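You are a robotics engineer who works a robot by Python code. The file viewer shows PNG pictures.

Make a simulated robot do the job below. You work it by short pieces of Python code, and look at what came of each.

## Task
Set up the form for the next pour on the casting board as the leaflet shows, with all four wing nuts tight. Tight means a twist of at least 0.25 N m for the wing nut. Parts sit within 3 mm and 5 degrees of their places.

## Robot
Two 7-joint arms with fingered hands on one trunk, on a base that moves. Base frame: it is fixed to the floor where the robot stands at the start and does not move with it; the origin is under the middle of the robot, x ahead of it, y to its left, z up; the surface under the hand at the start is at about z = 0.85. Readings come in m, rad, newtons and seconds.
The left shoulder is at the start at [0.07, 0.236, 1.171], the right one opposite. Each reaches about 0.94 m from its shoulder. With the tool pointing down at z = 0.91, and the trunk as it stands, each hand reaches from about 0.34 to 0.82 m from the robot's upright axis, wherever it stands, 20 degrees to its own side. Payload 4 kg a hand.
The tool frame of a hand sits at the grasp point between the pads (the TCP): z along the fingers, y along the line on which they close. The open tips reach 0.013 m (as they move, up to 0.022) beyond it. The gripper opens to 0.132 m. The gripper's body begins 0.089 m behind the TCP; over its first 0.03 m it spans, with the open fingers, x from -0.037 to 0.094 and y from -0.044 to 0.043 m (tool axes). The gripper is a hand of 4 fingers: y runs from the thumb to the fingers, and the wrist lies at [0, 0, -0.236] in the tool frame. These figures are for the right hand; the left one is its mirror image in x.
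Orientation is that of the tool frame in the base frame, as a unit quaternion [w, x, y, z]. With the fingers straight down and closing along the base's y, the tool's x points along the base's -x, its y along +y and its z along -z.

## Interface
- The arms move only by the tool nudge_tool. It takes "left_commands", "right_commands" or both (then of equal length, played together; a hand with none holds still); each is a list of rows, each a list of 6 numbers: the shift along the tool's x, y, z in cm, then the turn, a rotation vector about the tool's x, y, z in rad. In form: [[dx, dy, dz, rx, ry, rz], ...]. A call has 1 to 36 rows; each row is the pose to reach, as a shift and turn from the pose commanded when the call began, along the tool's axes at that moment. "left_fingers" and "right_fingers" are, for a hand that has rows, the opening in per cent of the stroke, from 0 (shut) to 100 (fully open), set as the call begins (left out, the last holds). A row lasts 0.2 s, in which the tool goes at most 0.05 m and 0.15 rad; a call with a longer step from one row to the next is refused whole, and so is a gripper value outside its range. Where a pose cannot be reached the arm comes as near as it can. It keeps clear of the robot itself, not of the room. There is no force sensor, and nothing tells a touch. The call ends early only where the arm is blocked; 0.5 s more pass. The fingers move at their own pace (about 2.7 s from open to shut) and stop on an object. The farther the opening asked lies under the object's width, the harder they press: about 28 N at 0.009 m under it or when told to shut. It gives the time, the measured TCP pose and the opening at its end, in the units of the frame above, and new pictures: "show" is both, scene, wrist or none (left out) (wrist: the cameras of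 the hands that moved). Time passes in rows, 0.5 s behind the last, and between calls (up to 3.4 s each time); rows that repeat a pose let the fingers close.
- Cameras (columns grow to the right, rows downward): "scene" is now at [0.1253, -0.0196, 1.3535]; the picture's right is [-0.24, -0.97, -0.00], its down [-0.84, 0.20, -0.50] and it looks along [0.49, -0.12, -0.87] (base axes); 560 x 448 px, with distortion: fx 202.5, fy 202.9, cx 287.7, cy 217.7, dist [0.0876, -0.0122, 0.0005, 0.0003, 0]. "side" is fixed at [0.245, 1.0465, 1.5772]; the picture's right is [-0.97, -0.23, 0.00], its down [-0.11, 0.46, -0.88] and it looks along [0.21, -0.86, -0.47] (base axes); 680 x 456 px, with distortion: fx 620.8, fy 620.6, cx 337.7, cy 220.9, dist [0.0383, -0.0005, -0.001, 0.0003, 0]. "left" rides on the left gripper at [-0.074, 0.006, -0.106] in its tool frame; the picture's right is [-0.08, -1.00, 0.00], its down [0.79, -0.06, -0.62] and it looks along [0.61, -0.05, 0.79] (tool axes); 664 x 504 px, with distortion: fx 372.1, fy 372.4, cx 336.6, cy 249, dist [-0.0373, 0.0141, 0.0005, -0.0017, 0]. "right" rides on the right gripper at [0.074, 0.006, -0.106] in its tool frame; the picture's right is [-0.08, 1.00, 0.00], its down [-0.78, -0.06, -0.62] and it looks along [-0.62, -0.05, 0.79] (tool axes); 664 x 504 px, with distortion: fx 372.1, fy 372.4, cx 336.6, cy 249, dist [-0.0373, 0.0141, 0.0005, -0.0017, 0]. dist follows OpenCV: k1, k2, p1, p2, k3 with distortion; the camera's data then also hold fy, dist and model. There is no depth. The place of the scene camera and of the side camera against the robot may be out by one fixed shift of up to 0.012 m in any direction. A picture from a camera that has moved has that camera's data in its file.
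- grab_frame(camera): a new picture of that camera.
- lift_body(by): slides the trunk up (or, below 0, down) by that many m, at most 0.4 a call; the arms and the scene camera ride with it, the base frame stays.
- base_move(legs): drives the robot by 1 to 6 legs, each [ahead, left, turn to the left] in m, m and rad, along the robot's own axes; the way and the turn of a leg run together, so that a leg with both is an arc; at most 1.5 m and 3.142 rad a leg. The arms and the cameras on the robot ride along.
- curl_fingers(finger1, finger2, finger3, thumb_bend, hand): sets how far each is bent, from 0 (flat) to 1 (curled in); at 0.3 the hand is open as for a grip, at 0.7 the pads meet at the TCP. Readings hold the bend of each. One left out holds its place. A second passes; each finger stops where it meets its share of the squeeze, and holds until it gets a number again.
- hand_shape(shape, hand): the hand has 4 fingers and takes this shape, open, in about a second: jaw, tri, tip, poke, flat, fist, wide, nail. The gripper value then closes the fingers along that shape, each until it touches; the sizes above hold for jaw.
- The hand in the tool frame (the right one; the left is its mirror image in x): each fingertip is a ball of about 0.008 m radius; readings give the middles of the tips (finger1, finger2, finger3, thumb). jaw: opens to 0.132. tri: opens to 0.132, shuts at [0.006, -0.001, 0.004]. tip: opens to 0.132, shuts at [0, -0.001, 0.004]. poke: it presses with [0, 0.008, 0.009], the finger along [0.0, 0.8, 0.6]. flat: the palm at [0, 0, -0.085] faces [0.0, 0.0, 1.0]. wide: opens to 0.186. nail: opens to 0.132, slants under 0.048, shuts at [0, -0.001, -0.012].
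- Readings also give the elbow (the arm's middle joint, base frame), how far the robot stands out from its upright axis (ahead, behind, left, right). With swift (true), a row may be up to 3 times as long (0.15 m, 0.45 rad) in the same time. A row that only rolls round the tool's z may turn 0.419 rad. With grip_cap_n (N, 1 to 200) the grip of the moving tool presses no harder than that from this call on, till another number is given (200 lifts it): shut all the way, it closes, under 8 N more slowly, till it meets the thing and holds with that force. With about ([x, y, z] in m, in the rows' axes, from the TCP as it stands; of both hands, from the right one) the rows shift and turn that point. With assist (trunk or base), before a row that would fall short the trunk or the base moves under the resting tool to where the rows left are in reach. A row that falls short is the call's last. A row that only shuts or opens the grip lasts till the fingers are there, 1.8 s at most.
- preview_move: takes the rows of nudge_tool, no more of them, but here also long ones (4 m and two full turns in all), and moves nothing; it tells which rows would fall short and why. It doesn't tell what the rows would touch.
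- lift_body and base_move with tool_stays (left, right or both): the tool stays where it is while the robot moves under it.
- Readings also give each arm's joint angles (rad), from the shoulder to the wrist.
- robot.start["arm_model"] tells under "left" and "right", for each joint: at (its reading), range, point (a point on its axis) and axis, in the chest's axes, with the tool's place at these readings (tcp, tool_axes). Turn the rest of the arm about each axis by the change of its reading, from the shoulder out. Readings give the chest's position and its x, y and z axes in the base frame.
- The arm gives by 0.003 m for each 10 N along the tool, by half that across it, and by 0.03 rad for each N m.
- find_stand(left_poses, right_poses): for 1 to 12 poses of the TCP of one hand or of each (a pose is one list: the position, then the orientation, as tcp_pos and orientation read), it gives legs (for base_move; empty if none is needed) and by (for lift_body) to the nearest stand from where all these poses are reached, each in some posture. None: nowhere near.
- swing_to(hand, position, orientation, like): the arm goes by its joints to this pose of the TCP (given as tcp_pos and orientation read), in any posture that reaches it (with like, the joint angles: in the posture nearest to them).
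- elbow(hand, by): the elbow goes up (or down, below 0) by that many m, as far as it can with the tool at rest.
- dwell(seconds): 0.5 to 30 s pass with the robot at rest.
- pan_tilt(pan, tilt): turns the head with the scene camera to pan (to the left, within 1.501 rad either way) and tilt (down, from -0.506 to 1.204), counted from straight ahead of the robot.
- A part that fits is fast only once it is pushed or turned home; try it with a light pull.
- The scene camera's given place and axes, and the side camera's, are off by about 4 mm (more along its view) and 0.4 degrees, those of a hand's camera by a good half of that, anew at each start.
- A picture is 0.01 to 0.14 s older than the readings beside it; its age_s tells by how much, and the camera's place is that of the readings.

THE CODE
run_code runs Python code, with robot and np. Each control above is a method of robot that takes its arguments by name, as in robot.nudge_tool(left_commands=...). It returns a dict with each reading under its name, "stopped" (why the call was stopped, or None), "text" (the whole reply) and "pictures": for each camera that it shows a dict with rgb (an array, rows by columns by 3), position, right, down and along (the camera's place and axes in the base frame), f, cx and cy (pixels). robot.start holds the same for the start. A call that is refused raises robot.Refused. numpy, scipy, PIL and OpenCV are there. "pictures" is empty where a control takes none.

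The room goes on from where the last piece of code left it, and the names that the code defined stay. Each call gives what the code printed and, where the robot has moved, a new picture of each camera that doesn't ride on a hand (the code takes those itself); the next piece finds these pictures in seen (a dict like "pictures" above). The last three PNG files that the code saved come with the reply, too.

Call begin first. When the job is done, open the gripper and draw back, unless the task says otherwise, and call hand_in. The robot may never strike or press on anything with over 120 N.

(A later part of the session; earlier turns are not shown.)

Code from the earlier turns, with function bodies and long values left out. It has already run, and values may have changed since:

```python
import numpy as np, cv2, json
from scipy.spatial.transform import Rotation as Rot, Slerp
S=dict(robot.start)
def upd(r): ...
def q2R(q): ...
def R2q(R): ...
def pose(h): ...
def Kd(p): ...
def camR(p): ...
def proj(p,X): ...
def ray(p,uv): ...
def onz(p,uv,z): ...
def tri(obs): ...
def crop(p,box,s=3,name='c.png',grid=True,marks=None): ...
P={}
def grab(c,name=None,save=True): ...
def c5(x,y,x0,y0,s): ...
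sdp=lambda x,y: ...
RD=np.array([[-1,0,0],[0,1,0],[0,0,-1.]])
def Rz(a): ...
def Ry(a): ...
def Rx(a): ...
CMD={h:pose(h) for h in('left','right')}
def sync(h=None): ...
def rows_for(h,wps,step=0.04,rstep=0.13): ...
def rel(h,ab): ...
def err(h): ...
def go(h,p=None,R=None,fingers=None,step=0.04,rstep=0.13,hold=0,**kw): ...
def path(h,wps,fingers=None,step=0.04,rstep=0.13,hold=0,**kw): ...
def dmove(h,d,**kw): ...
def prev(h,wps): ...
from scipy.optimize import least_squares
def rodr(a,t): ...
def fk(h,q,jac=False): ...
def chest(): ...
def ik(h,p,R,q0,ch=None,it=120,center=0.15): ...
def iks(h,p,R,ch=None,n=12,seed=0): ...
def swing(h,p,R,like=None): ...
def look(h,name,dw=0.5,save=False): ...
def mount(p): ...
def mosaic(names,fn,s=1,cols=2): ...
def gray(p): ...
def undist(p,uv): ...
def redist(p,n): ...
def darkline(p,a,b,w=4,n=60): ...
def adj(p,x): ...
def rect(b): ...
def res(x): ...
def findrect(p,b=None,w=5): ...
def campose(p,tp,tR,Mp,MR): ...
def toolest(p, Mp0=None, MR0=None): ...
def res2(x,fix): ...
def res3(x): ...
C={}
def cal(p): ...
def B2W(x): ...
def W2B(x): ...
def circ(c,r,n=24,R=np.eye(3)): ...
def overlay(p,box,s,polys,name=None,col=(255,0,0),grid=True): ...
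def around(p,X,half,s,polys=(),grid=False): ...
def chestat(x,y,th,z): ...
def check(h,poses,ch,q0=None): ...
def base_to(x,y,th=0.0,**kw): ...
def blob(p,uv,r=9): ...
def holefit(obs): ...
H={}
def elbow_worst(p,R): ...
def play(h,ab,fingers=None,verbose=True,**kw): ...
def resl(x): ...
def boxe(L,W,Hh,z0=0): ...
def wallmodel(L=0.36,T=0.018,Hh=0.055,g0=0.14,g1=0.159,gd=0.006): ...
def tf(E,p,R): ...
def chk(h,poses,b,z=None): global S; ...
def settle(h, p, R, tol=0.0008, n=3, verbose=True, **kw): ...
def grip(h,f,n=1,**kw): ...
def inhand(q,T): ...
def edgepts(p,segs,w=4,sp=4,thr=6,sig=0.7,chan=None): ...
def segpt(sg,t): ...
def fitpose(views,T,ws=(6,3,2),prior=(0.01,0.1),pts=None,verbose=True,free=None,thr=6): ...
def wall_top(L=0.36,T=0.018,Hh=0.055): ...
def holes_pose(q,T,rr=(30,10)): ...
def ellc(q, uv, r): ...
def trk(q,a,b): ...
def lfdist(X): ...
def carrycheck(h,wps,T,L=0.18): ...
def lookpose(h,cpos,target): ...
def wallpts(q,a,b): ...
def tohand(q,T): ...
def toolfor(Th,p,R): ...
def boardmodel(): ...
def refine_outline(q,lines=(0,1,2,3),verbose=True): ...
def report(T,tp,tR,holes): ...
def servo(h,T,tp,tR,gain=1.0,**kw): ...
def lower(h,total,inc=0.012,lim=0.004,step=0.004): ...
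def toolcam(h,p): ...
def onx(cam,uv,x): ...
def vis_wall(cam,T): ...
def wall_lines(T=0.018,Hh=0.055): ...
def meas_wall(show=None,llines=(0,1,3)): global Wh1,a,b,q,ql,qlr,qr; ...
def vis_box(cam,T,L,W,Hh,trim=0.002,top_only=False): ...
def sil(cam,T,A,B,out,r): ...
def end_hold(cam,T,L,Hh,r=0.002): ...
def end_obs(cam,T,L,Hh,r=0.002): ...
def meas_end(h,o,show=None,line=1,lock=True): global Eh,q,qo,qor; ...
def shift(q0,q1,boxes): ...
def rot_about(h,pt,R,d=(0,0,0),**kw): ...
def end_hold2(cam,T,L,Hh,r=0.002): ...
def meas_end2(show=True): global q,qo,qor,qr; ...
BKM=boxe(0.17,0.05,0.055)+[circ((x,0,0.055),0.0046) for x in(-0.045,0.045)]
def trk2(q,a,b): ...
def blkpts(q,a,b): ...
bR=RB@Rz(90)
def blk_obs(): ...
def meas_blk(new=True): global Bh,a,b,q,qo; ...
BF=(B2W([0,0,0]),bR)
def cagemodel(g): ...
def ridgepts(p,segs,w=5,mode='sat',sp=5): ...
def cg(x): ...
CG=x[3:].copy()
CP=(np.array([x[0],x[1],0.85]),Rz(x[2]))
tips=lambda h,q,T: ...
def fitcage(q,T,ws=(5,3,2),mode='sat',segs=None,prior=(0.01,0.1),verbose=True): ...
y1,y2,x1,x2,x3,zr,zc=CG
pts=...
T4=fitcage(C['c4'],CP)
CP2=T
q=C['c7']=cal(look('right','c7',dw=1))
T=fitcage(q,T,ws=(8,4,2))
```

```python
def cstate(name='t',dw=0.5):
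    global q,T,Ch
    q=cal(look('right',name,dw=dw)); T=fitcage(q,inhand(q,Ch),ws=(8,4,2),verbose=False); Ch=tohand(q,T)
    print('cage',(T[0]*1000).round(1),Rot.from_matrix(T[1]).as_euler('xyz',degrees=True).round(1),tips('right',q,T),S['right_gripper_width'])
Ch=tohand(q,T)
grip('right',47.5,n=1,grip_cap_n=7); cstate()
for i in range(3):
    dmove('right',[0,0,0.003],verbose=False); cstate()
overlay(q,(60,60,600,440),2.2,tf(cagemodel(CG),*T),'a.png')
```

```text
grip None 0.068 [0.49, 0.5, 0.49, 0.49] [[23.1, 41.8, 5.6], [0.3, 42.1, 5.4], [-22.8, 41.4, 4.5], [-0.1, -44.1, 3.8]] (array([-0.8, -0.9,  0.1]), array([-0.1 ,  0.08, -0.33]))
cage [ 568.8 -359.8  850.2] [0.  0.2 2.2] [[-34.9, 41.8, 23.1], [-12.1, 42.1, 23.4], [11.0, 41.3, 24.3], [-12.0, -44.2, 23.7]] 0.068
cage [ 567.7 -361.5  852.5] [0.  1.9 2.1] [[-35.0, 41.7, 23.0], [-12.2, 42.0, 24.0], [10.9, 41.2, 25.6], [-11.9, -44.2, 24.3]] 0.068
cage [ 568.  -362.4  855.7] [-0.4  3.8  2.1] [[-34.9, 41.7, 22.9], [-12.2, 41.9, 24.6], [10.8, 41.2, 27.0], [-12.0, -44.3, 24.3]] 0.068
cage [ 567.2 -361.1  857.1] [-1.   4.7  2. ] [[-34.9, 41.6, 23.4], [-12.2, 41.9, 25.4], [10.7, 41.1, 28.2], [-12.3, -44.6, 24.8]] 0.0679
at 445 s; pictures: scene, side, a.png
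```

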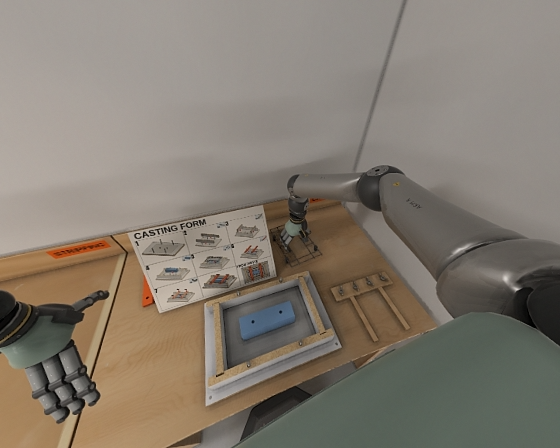

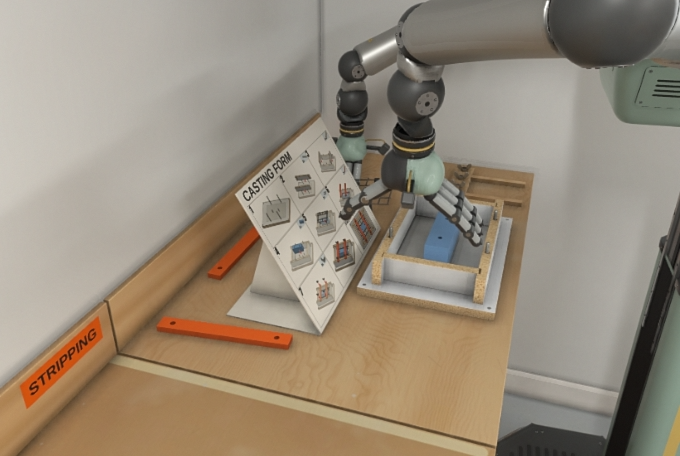

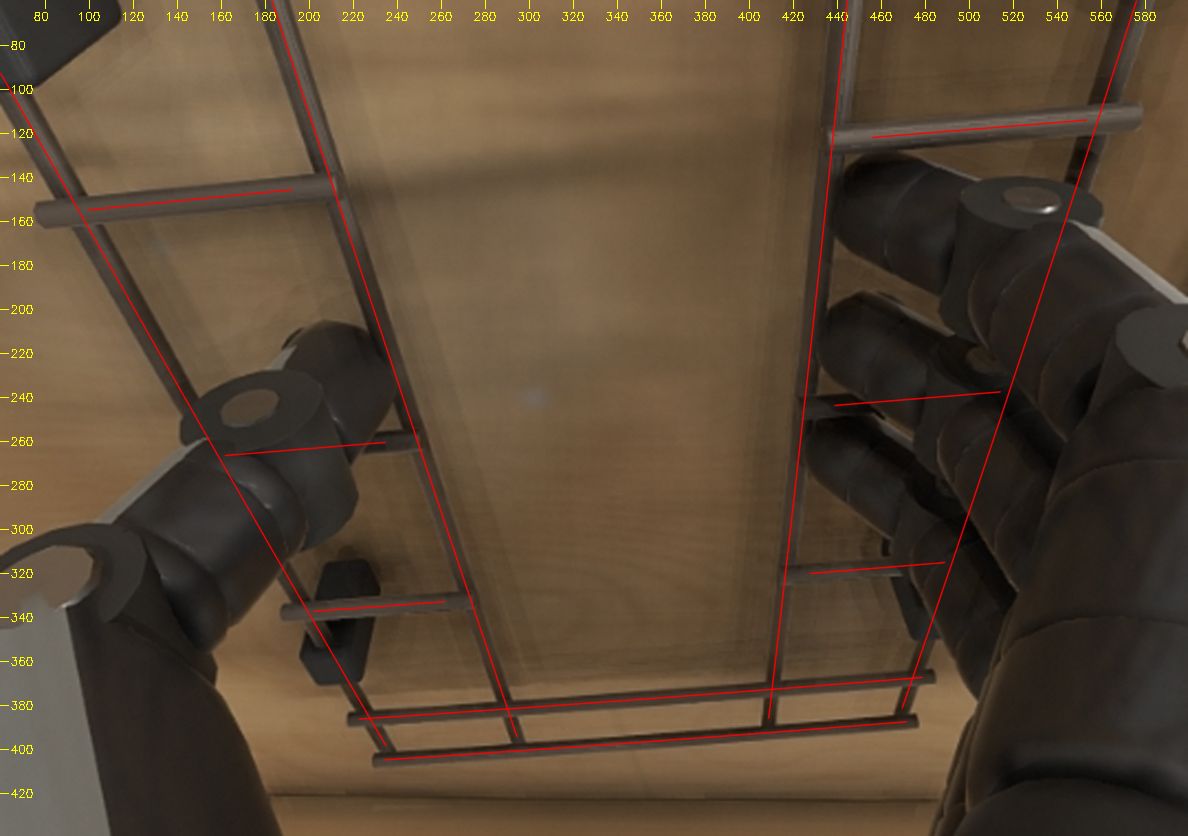

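```python
dmove('right',[0,0,-0.009],step=0.003,verbose=False); cstate()
grip('right',60,n=1)
q=cal(look('right','t')); T=fitcage(q,(np.r_[T[0][:2],0.85],Rz(2.1)),ws=(8,4,2)); CP2=T; print(tips('right',q,T))
def aim_tips(want_mid,pitch,n=4):
    global q,T
    for i in range(n):
        tp=np.array(tips('right',q,T))/1000; mid=(tp[:3].mean(0)+tp[3])/2
        Rw=T[1]@Ry(pitch)@Rx(1.0)@RD; dR=Rw@q['tR'].T; e=T[1]@(np.array(want_mid)-mid)
        print(' e',(e*1000).round(1),np.degrees(Rot.from_matrix(dR).as_rotvec()).round(1))
        if np.abs(e).max()<0.0007 and abs(e[2])<0.0005 and Rot.from_matrix(dR).magnitude()<0.01: break
        rot_about('right',T[0]+T[1]@mid,dR,e*(0.9 if i==0 else 0.7))
        q=cal(look('right','t')); T=fitcage(q,T,ws=(4,2),verbose=False)
    print(tips('right',q,T))
aim_tips((-0.0118,0,0.0226),4.0)
```

```text
cage [ 569.5 -362.1  850.5] [0.  0.2 1.9] [[-34.7, 41.4, 25.7], [-12.5, 41.3, 26.7], [10.5, 41.5, 26.6], [-11.8, -42.4, 27.2]] 0.0666
grip None 0.0778 [0.46, 0.46, 0.46, 0.47] [[23.5, 47.3, 5.6], [-0.4, 46.9, 4.9], [-22.9, 47.1, 5.4], [0.1, -50.5, 2.8]] (array([-1.7, -0.4,  1.5]), array([-0.1 ,  0.08, -0.33]))
cage fit 410 0.24 [-0.3  1.4  0.7] [ 0.   0.2 -0.2]
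[[-35.8, 47.7, 24.1], [-11.9, 47.3, 24.9], [10.6, 47.6, 24.4], [-12.4, -50.1, 25.6]]
 e [ 0.5  1.3 -2.4] [ 0.1  4.2 -0. ]
 e [ 0.3 -0.5  0.4] [-0.2  0.1  0. ]
[[-35.1, 48.6, 23.5], [-11.2, 48.2, 22.5], [11.2, 48.4, 20.5], [-12.4, -47.4, 22.3]]
at 450 s; pictures: scene, side
```

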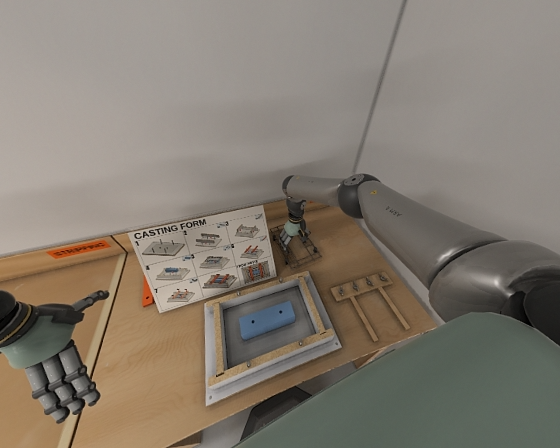

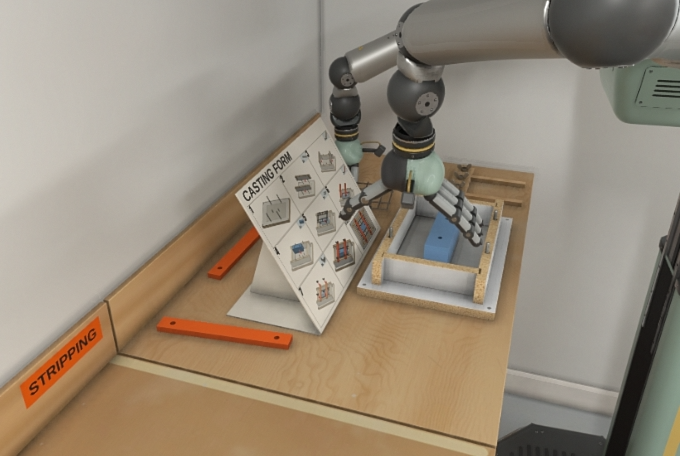

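```python
Ch=tohand(q,T)
grip('right',51,n=1,grip_cap_n=7.5); cstate()
grip('right',47.5,n=1,grip_cap_n=7.5); cstate()
for i in range(4):
    dmove('right',[0,0,0.003],verbose=False); cstate()
overlay(q,(60,60,600,440),2.2,tf(cagemodel(CG),*T),'a.png')
```

```text
grip None 0.0673 [0.5, 0.5, 0.5, 0.49] [[23.0, 42.2, 5.3], [0.3, 40.8, 4.9], [-23.0, 40.9, 4.8], [-0.2, -43.7, 4.3]] (array([-0.2, -2.1, -0.3]), array([ 0.09, -0.07, -0.27]))
cage [ 570.2 -361.1  850.1] [-0.1  0.2  1.8] [[-34.9, 42.6, 23.5], [-12.2, 41.3, 22.3], [11.0, 41.4, 20.8], [-11.4, -44.0, 21.6]] 0.0687
grip None 0.0671 [0.5, 0.5, 0.5, 0.49] [[22.8, 40.7, 5.0], [0.3, 41.0, 5.0], [-22.6, 40.4, 5.0], [-0.1, -44.1, 3.2]] (array([-0.6, -2.5,  0.5]), array([ 0.09, -0.07, -0.27]))
cage [ 570.  -361.4  851. ] [0.1 0.3 1.8] [[-34.7, 41.2, 23.0], [-12.3, 41.6, 21.5], [10.6, 41.0, 19.9], [-11.7, -43.5, 21.8]] 0.0671
cage [ 569.4 -360.1  854.1] [0.3 0.8 1.9] [[-34.7, 41.2, 22.7], [-12.3, 41.6, 21.5], [10.6, 41.0, 20.1], [-11.7, -43.6, 21.9]] 0.0671
cage [ 569.2 -361.3  858.4] [0.3 0.8 1.8] [[-34.7, 41.2, 22.8], [-12.3, 41.6, 21.5], [10.6, 41.0, 20.2], [-11.7, -43.5, 21.9]] 0.0671
cage [ 569.1 -360.3  860.3] [0.3 0.8 1.9] [[-34.7, 41.2, 22.8], [-12.3, 41.6, 21.5], [10.6, 41.0, 20.2], [-11.7, -43.5, 21.9]] 0.0671
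cage [ 568.  -359.2  863.8] [0.3 0.8 1.9] [[-34.7, 41.2, 22.8], [-12.3, 41.6, 21.5], [10.6, 41.0, 20.2], [-11.7, -43.5, 22.0]] 0.0671
at 458 s; pictures: scene, side, a.png
```

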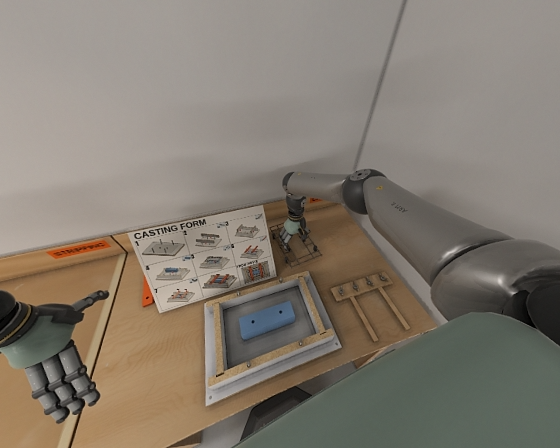

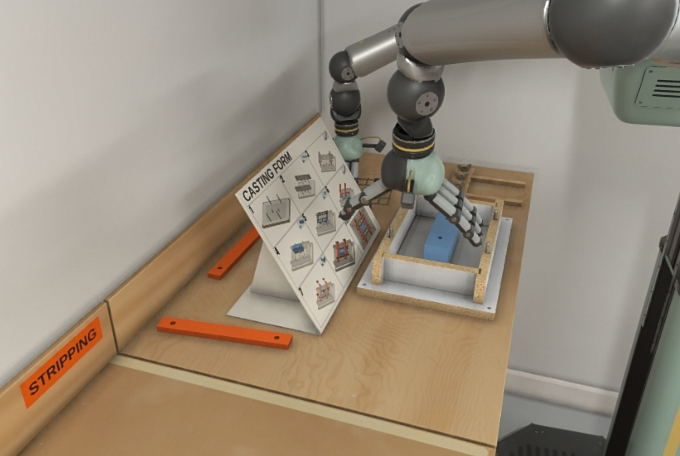

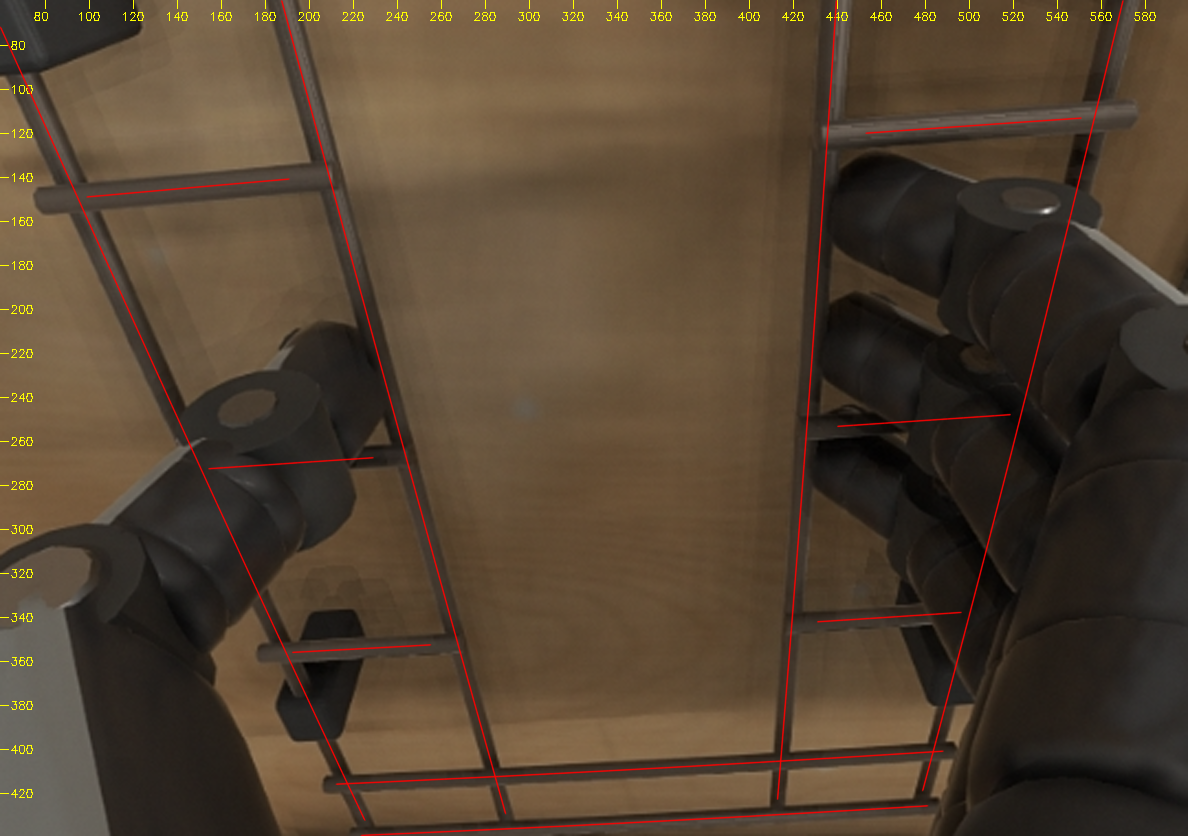

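```python
def smooth(h,wps,v=0.014,w=0.07,**kw):
    fine=[CMD[h]]+rows_for(h,wps,v/20,w/20); N=len(fine)-1
    idx=[];x=0;sp=0
    while x<N:
        sp=min(sp+4,20,max(3,np.sqrt(8*(N-x)))); x=min(N,x+sp); idx.append(int(round(x)))
    return play(h,[fine[i] for i in idx],**kw)
cw=lambda p,yaw:toolfor(Ch,np.array(p,float),Rz(yaw))
def cagecheck(wps):
    d=[]
    for p,R in rows_for('right',wps,0.02,0.07):
        o,Ro=p+R@Ch[0],R@Ch[1]; d.append(lfdist([o+Ro@[x,y,0.024] for x in np.linspace(-.12,.12,7) for y in(-.073,0,.073)]))
    print('leaflet',np.round(d,3).min(),'elbow',min(elbow_worst(p,R) for p,R in rows_for('right',wps)))
w1=[cw((0.555,-0.40,0.885),2),cw((0.51,-0.45,0.90),2)]; w2=[cw((0.51,-0.45,0.90),85)]; w3=[cw((0.49,-0.44,0.97),85),cw((0.37,-0.31,0.97),85)]; w4=[cw(B2W([0,0,0.102]),85.04)]
cagecheck(w1+w2+w3+w4); prev('right',w1+w2+w3+w4)
smooth('right',w1,v=0.01); cstate()
```

```text
leaflet 0.02 elbow -0.5701389921078683
every row is in reach
right fingertips at the last pose, as now bent (base frame): [[0.257, -0.18, 0.993], [0.259, -0.157, 0.992], [0.262, -0.134, 0.991], [0.343, -0.164, 0.993]]
right at [0.4954, -0.4515, 0.9267] err [-3.  -1.6  0.8] [ 0.29 -0.13 -0.26] w 0.0671 t 461.8
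cage [ 508.3 -451.5  900.3] [ 0.2 -0.2  1.9] [[-34.7, 41.3, 22.9], [-12.3, 41.6, 21.6], [10.6, 41.1, 20.2], [-11.7, -43.5, 22.0]] 0.0671
at 462 s; pictures: scene, side
```

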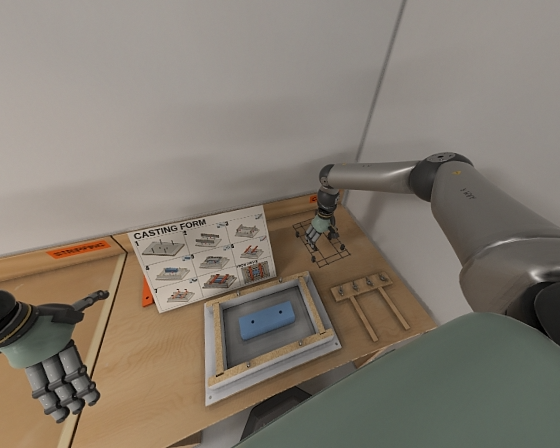

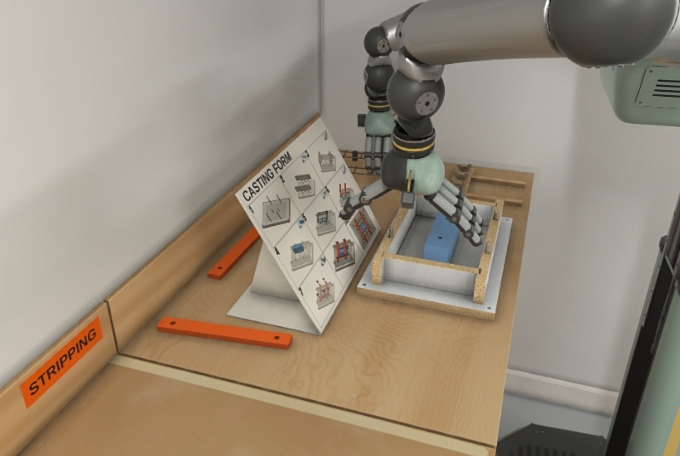

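```python
w2=[cw((0.51,-0.46,0.925),10),cw((0.50,-0.46,0.935),85)]; w3=[cw((0.46,-0.44,0.968),85),cw((0.35,-0.30,0.968),85)]; w4=[cw(B2W([0,0,0.098]),85.04)]
cagecheck(w2+w3+w4)
smooth('right',w2,v=0.012,w=0.06); cstate()
smooth('right',w3+w4,v=0.012); cstate()
crop(q,(0,0,664,504),1.5,'a.png')
```

```text
leaflet 0.034 elbow -0.582156252914005
right at [0.4977, -0.4732, 0.9596] err [-0.7 -1.6 -1.3] [-0.09 -0.25 -0.42] w 0.0671 t 468.1
cage [ 499.6 -462.   934.1] [-0.   0.7 84.6] [[-34.8, 41.1, 22.4], [-12.3, 41.5, 21.3], [10.2, 41.8, 20.6], [-11.7, -43.6, 22.0]] 0.0671
right at [0.3012, -0.1612, 0.9929] err [ 0.4 -3.   1. ] [-0.07  0.26  0.17] w 0.067 t 477.0
cage [ 301.8 -149.   967. ] [ 0.7  1.2 85.1] [[-34.8, 41.0, 21.9], [-12.4, 41.4, 21.0], [11.3, 40.3, 19.9], [-11.8, -43.7, 22.1]] 0.067
at 477 s; pictures: scene, side, a.png
```

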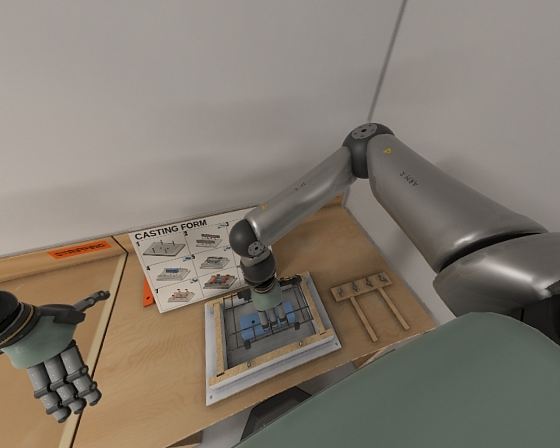

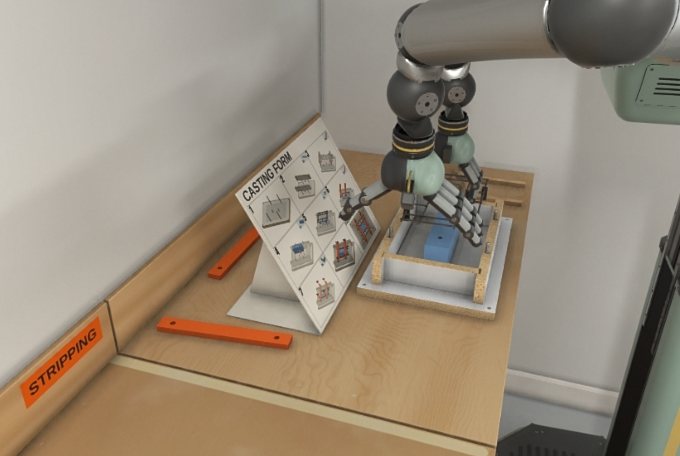

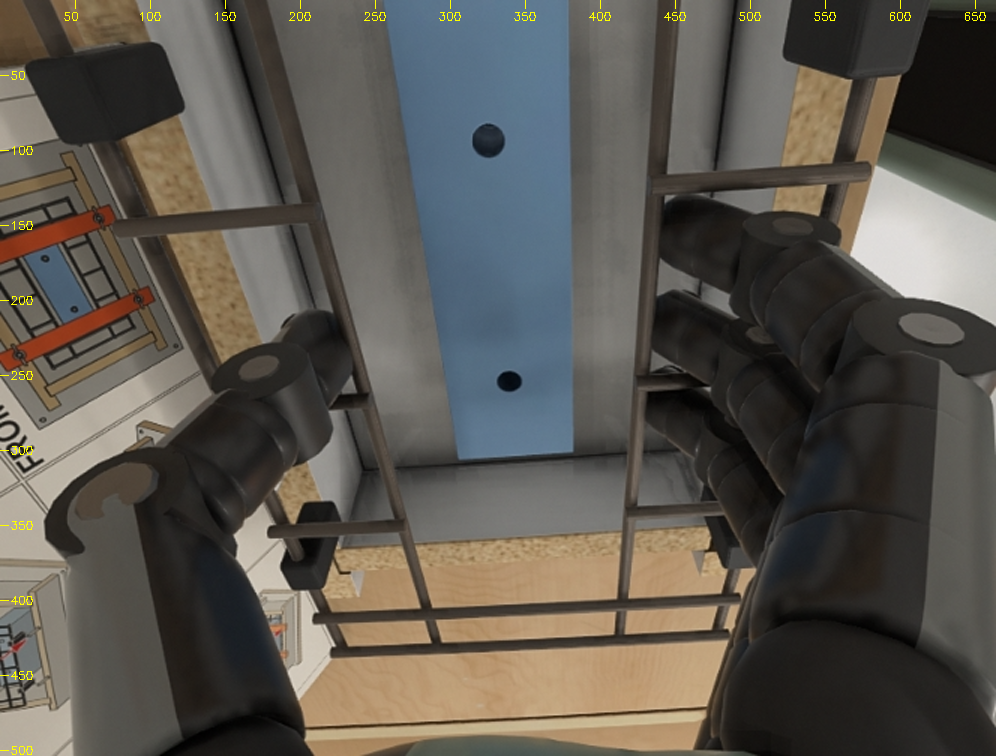

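```python
def cstate2(mode='gray'):
    global q,T,Ch
    q=cal(look('right','t')); T=fitcage(q,inhand(q,Ch),ws=(6,3,2),mode=mode,verbose=False); Ch=tohand(q,T)
    print('cage B',(W2B(T[0])*1000).round(1),Rot.from_matrix(bR.T@T[1]).as_euler('xyz',degrees=True).round(1),tips('right',q,T),err('right')[0])
cstate2()
for z in (0.065,0.042,0.025,0.008):
    servo('right',T,B2W([0,0,z]),bR,step=0.007); cstate2()
    if np.abs(W2B(T[0])[:2]).max()>0.0012: servo('right',T,B2W([0,0,z]),bR,gain=0.8); cstate2()
overlay(q,(0,0,664,504),1.8,tf(cagemodel(CG),B2W([0,0,0.008]),bR)+tf(BKM,*BF)[:4],'a.png')
```

```text
cage B [-0.3 -2.5 99. ] [0.6 1.3 0.1] [[-34.9, 41.1, 21.9], [-12.4, 41.4, 21.1], [11.3, 40.4, 19.9], [-11.7, -43.7, 22.0]] [ 0.4 -3.   1. ]
cage B [-0.2 -0.9 64. ] [0.1 0.2 0.1] [[-34.9, 41.1, 21.8], [-12.4, 41.5, 20.9], [11.3, 40.4, 19.9], [-11.8, -43.6, 22.1]] [-0.1 -3.6 -0.5]
cage B [-0.6  2.6 43.3] [-0.2 -0.2 -0.1] [[-35.0, 41.1, 21.9], [-12.5, 41.5, 21.1], [11.2, 40.5, 20.1], [-11.7, -43.6, 22.1]] [-1.3 -0.6  1.1]
cage B [ 0.7 -0.2 42.3] [-0.2 -0.  -0.1] [[-35.0, 41.1, 21.9], [-12.5, 41.5, 21.1], [11.2, 40.5, 20.1], [-11.7, -43.6, 22.1]] [-0.6 -1.2  1.4]
cage B [ 0.6 -1.7 24.2] [-0.   0.3 -0.1] [[-34.9, 41.1, 21.7], [-12.5, 41.5, 21.0], [11.2, 40.5, 20.1], [-11.7, -43.7, 22.1]] [ 0.7 -2.9  0.4]
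cage B [-1.   0.3 25.2] [ 0.1 -0.6 -0.2] [[-35.0, 41.0, 22.0], [-12.6, 41.5, 20.9], [11.1, 40.5, 19.6], [-11.6, -43.7, 22.1]] [-1.1 -2.3  0.5]
cage B [2.1 2.4 6.6] [ 1.  -0.9 -0.2] [[-35.8, 42.1, 23.1], [-13.3, 42.4, 21.9], [10.3, 41.4, 20.5], [-12.5, -42.6, 24.5]] [ 0.8 -1.4  1.1]
cage B [ 1.1 -0.8  8.5] [-0.4  0.3  0.3] [[-35.3, 42.3, 22.2], [-12.8, 42.7, 21.1], [10.9, 41.7, 19.8], [-12.0, -42.4, 22.9]] [ 0.8 -3.2  0.4]
at 488 s; pictures: scene, side, a.png
```

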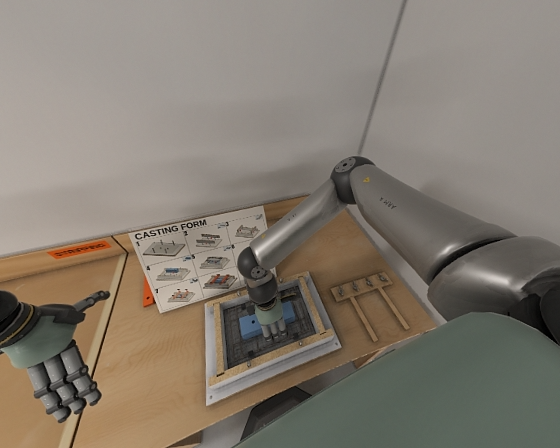

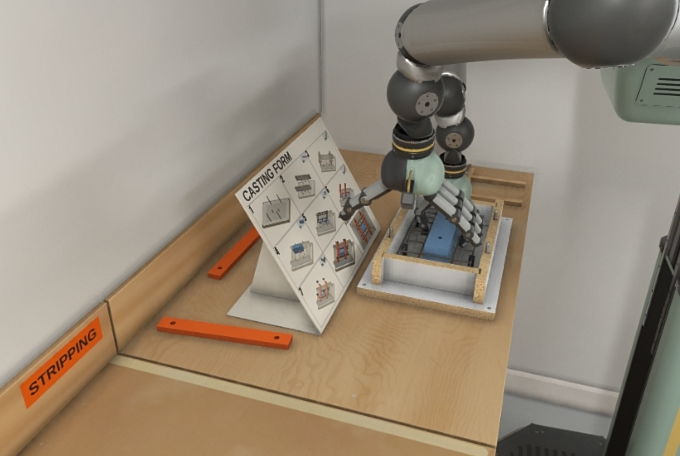

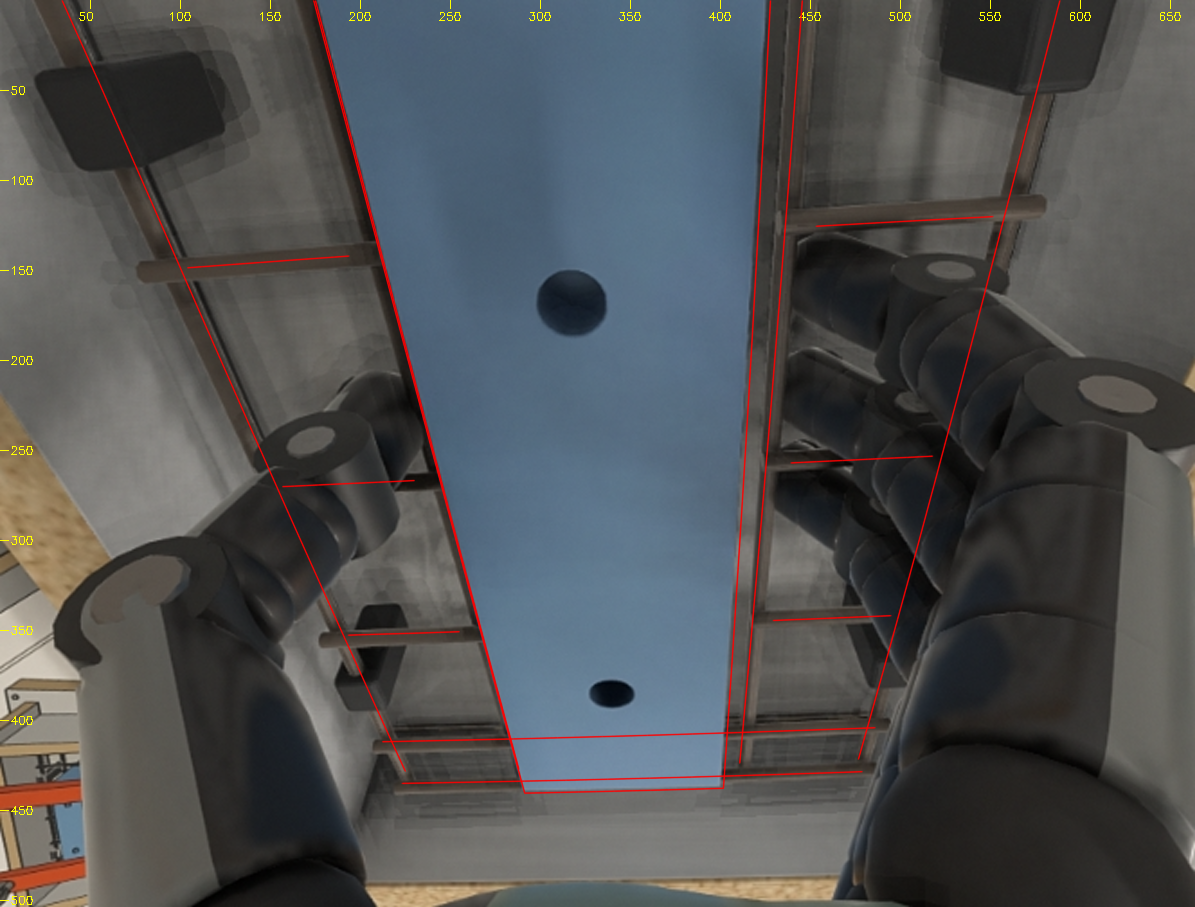

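```python
dmove('right',[0,0,-0.005],step=0.003,verbose=False); dmove('right',[0,0,-0.003],step=0.002)
q=cal(look('right','t')); print((W2B(inhand(q,Ch)[0])*1000).round(1))
grip('right',55,n=1); grip('right',61,n=1)
dmove('right',[0,0,0.02],step=0.005); dmove('right',[0,0,0.09],step=0.02)
upd(robot.hand_shape(shape='wide',hand='right'))
go('right',(0.30,-0.17,1.06),Rz(85)@Ry(25)@RD); C['d1']=cal(look('right','d1'))
go('right',(0.28,-0.15,1.06),Rz(-5)@Ry(25)@RD); C['d2']=cal(look('right','d2'))
CF=(B2W([0,0,0]),bR)
def ridge_hue(p):
    q=dict(p); im=p['rgb'].astype(np.float32); g=np.clip(140-8*(im[:,:,0]-im[:,:,2]),0,255); q['rgb']=np.dstack([g]*3).astype(np.uint8); return q
T=fitcage([ridge_hue(C['d1']),ridge_hue(C['d2'])],CF,mode='gray',prior=(0.01,0.01,0.0005,0.002,0.002,0.1)); report(T,*CF,[])
overlay(C['d1'],(150,30,550,470),2.4,tf(cagemodel(CG),*CF)+tf(BKM,*BF)[:4],'a.png'); overlay(C['d2'],(80,60,600,400),2.4,tf(cagemodel(CG),*CF)+tf(BKM,*BF)[:4],'b.png')
```

```text
right at [0.3, -0.1603, 0.8947] err [ 0.5 -2.9  0.6] [-0.08 -0.13  0.13] w 0.0665 t 489.0
[ 0.4 -1.6  0.5]
grip None 0.0721 [0.48, 0.48, 0.49, 0.48] [[22.9, 43.9, 4.7], [0.2, 44.1, 4.5], [-23.3, 42.9, 5.2], [-0.6, -47.0, 3.9]] (array([-0. , -2.5,  1.1]), array([-0.08, -0.13,  0.13]))
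grip None 0.0775 [0.46, 0.46, 0.46, 0.47] [[23.2, 48.7, 4.2], [-1.1, 47.4, 5.4], [-23.6, 46.0, 4.9], [-0.3, -49.3, 4.6]] (array([ 0.1, -2.6,  1. ]), array([-0.08, -0.13,  0.13]))
right at [0.3002, -0.1595, 0.914] err [ 0.7 -2.1 -0.1] [-0.08 -0.13  0.13] w 0.0776 t 492.7
right at [0.2972, -0.1601, 1.0053] err [-2.3 -2.7  1.2] [ 0.16 -0.22 -0.02] w 0.0776 t 494.1
right at [0.3006, -0.1738, 1.0588] err [ 0.6 -3.8 -1.2] [-0.02  0.04 -0.07] w 0.1855 t 496.1
right at [0.2794, -0.152, 1.0609] err [-0.6 -2.   0.9] [-0.14 -0.15 -0.37] w 0.1855 t 499.7
cage fit 698 0.25 [-1.2  0.7  1.1] [-0.2 -0.1  0.4]
 centre err (board axes) mm [-0.71 -1.15  1.13] rot [ 0.06 -0.2   0.43]  holes []
at 500 s; pictures: scene, side, a.png, b.png
```

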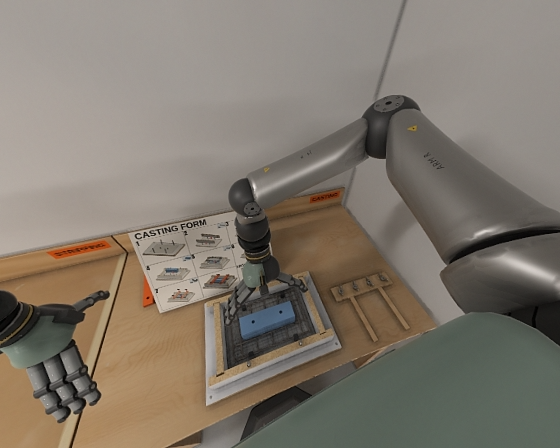

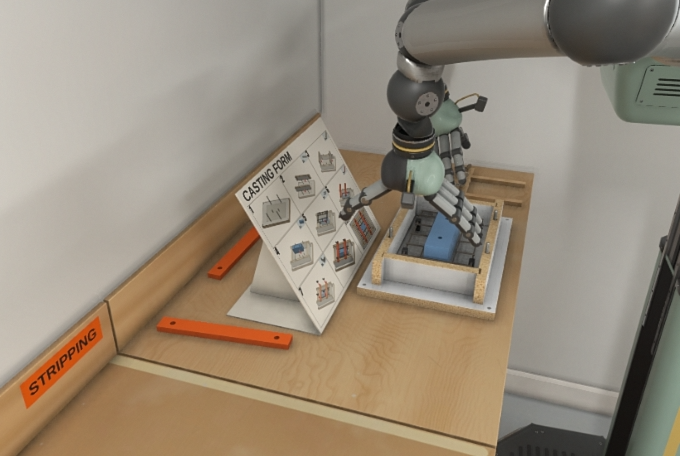

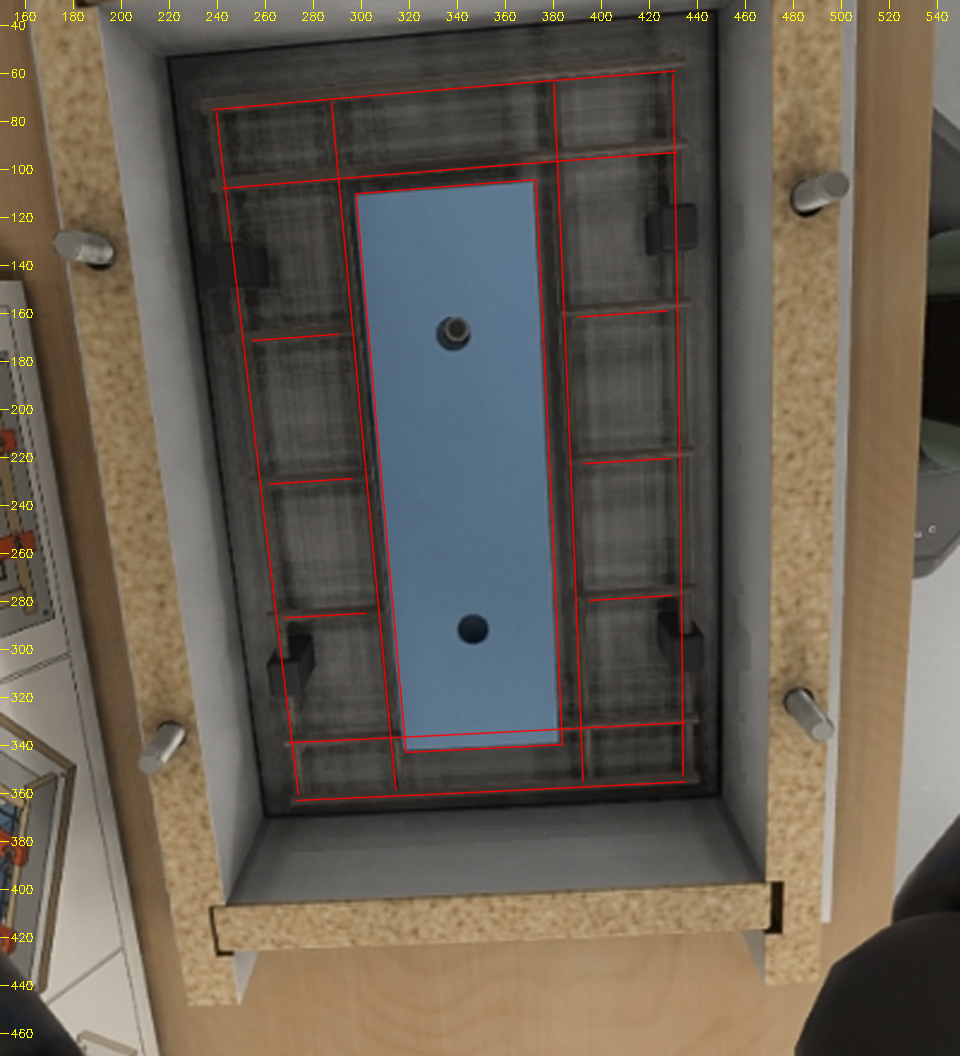

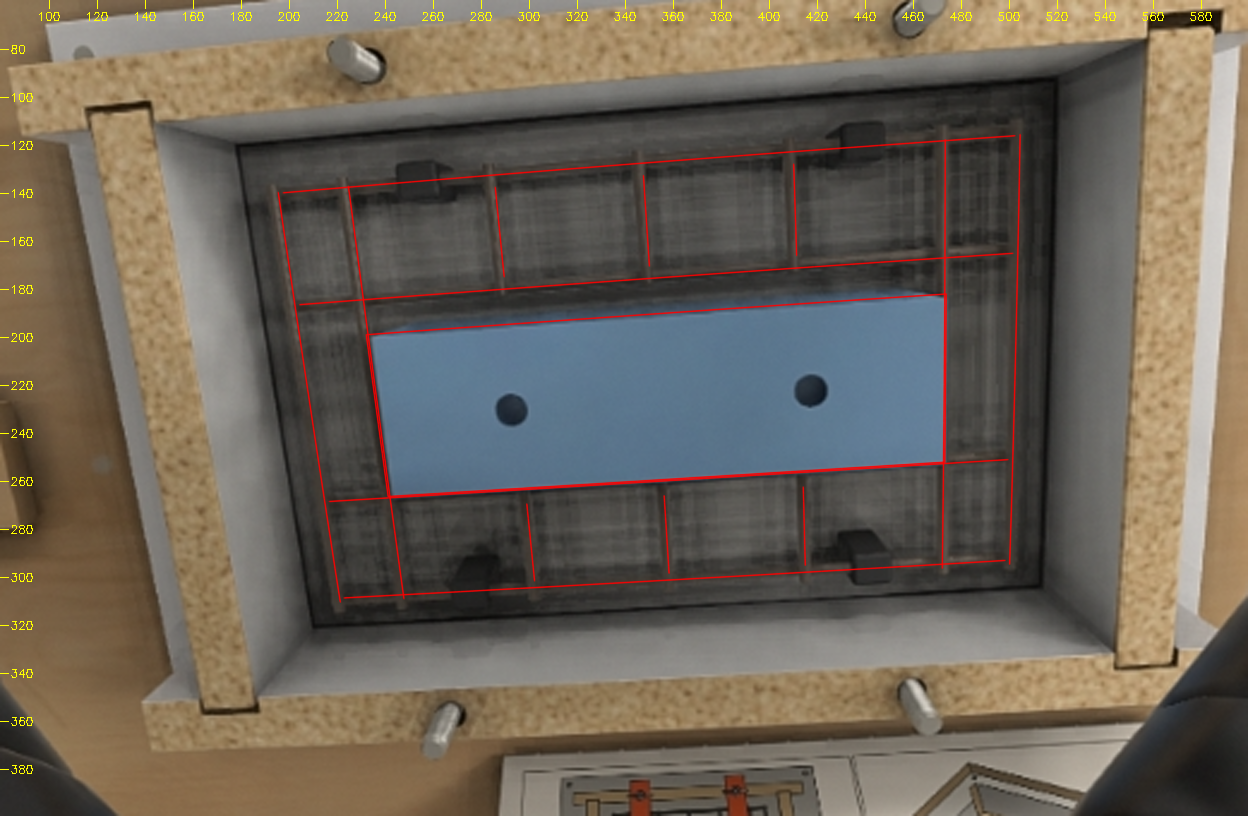

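```python
go('right',(0.31,-0.33,1.19),Rz(60)@RD); upd(robot.hand_shape(shape='jaw',hand='right')); grip('right',30,grip_cap_n=200)
print(S['right_elbow'],S['right_joint angles'])
go('left',(0.36,0.22,1.15),Rz(150)@RD)
base_to(0.02,0.06)
upd(robot.pan_tilt(pan=0.0,tilt=0.75))
vl=[((0.56,0.33,1.05),Rz(165)@Ry(-10)@RD),((0.66,0.36,1.05),Rz(100)@RD),((0.68,0.27,1.10),Rz(85)@Ry(10)@RD)]
prev('left',vl)
for i,(p_,R_) in enumerate(vl[:2]):
    go('left',p_,R_); C[f'b{i}']=cal(look('left',f'b{i}')); print(S['left_elbow'])
mosaic(['b0','b1'],'a.png')
```

```text
right at [0.3093, -0.3348, 1.1889] err [-0.7 -4.8 -1.1] [ 0.26  0.02 -0.1 ] w 0.1855 t 503.2
grip None 0.0405 [0.59, 0.58, 0.58, 0.57] [[23.5, 26.9, 4.6], [-0.1, 28.2, 5.1], [-23.1, 27.0, 5.2], [0.1, -29.4, 2.8]] (array([-0.4, -4.5, -1.1]), array([ 0.26,  0.02, -0.1 ]))
[0.1831, -0.5881, 1.558] [2.257, 0.934, -2.091, 2.389, -1.316, 0.304, 0.344]
left at [0.3591, 0.217, 1.1491] err [-0.9 -3.  -0.9] [-0.11  0.03 -0.13] w 0.1858 t 509.5
base None [0.0187, 0.0541, -0.006] [0.4004, -0.1884, 1.1891] [0.4539, 0.3629, 1.15]
every row is in reach
left fingertips at the last pose, as now bent (base frame): [[0.578, 0.304, 1.109], [0.577, 0.282, 1.113], [0.575, 0.259, 1.117], [0.781, 0.264, 1.117]]
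left at [0.5576, 0.3263, 1.0517] err [-2.4 -3.7  1.7] [-0.29 -0.   -0.21] w 0.1858 t 515.3
[0.3873, 0.4623, 1.4777]
left at [0.6582, 0.3598, 1.0513] err [-1.8 -0.2  1.3] [ 0.25 -0.06 -0.02] w 0.1858 t 518.6
[0.3942, 0.4474, 1.4706]
at 519 s; pictures: scene, side, a.png
```

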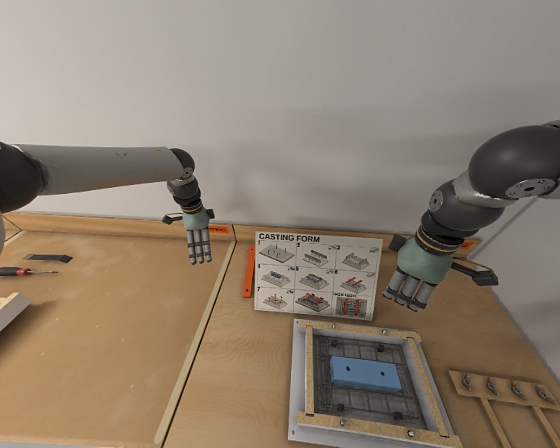

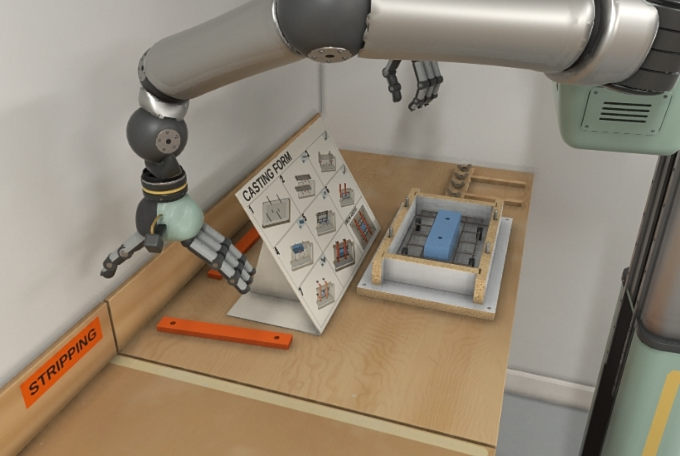

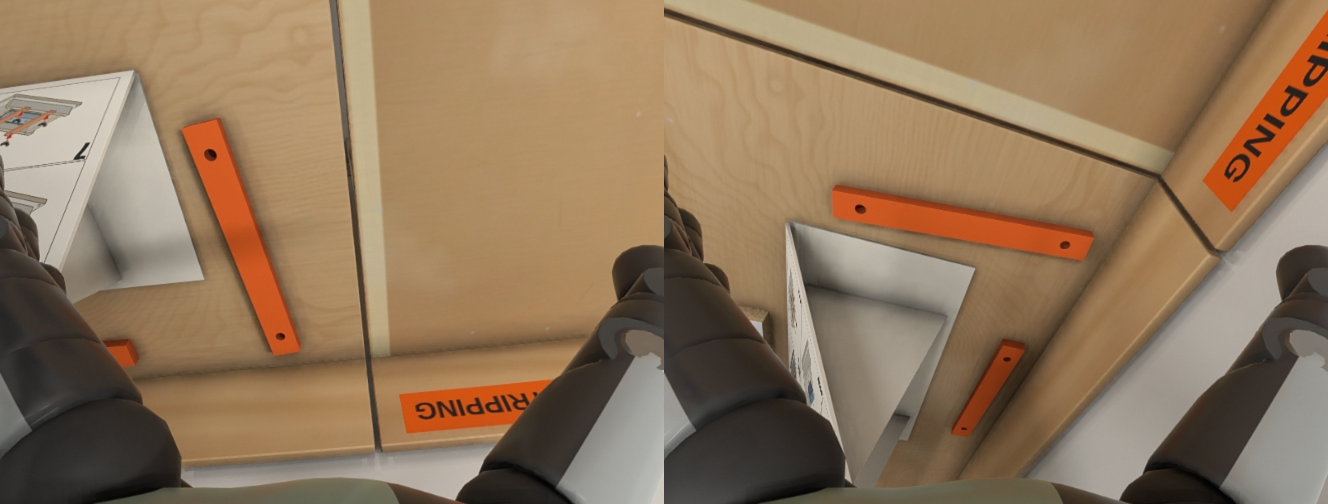

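```python
for k,obs in dict(A1=[('b0',(210,154)),('b1',(196,208))],A2=[('b0',(280,337)),('b1',(400,244))]).items():
    X,e,d=holefit(obs); H[k]=X; print(k,X,e,d)
d=H['A2']-H['A1']; print(np.linalg.norm(d),np.degrees(np.arctan2(d[1],d[0])))
BA=(np.r_[((H['A1']+H['A2'])/2)[:2],0.85],Rz(np.degrees(np.arctan2(d[1],d[0]))))
b1=C['b1']; b0=C['b0']
print('B holes',onz(b1,[blob(b1,(343,359),5)[0],blob(b1,(300,428),4)[0]],0.862), onz(C['c2'],[blob(C['c2'],(251,458),7)[0]],0.862))
print('stand corner',tri([(b0,(204,280)),(b1,(311,269))]),'leaflet foot',tri([(b0,(133,70)),(b1,(125,221))]))
print('stand far corner',onz(b1,[(244,440)],0.851),onz(C['c2'],[(302,389)],0.851))
print('backboard foot',onz(b0,[(366,355),(140,379),(540,338)],0.85),onz(b1,[(497,175)],0.85))
print('backboard top front',tri([(b0,(378,440)),(b1,(549,247))]),'top back',tri([(b0,(379,451)),(b1,(556,253))]))
print('leaflet top-left',tri([(P['side0'],(235,194)),(P['scene0'],(138,76)),(P['s2'],(68.5,272))]))
BARM=lambda L=0.24,W=0.03,Hh=0.012:boxe(L,W,Hh)+[circ((x,0,Hh),0.0046) for x in(-0.099,0.099)]
overlay(b0,(160,100,330,370),4,tf(BARM(),*BA),'a.png'); overlay(b1,(150,170,450,450),3.5,tf(BARM(),*BA),'b.png')
```

```text
A1 [0.5606 0.2224 0.8604] [[-0.2, 0.3], [-0.1, -0.3]] [9.5 9.6]
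A2 [0.7604 0.2277 0.8599] [[-0.1, 0.2], [-0.1, -0.2]] [9.6 9.7]
0.1998816665398574 1.5183704409272079
B holes [[ 0.7512  0.0335  0.862 ]
 [ 0.7308 -0.1636  0.862 ]] [[ 0.731 -0.168  0.862]]
stand corner (array([0.6803, 0.1696, 0.8536]), [[-0.4, 0.5], [-0.2, -0.6]]) leaflet foot (array([0.4878, 0.1807, 0.8464]), [[-0.2, 0.3], [-0.2, -0.3]])
stand far corner [[ 0.6473 -0.2508  0.851 ]] [[ 0.6461 -0.2503  0.851 ]]
backboard foot [[0.816  0.3133 0.85  ]
 [0.7998 0.0423 0.85  ]
 [0.8327 0.5119 0.85  ]] [[0.8231 0.3174 0.85  ]]
backboard top front (array([0.8264, 0.3143, 0.951 ]), [[-0.5, 1.2], [-0.6, -1.5]]) top back (array([0.8279, 0.3146, 0.9596]), [[0.1, -0.2], [0.1, 0.2]])
leaflet top-left (array([0.6399, 0.1611, 1.1222]), [[-1.5, -2.5], [0.2, 0.7], [0.7, 1.2]])
at 519 s; pictures: a.png, b.png
```

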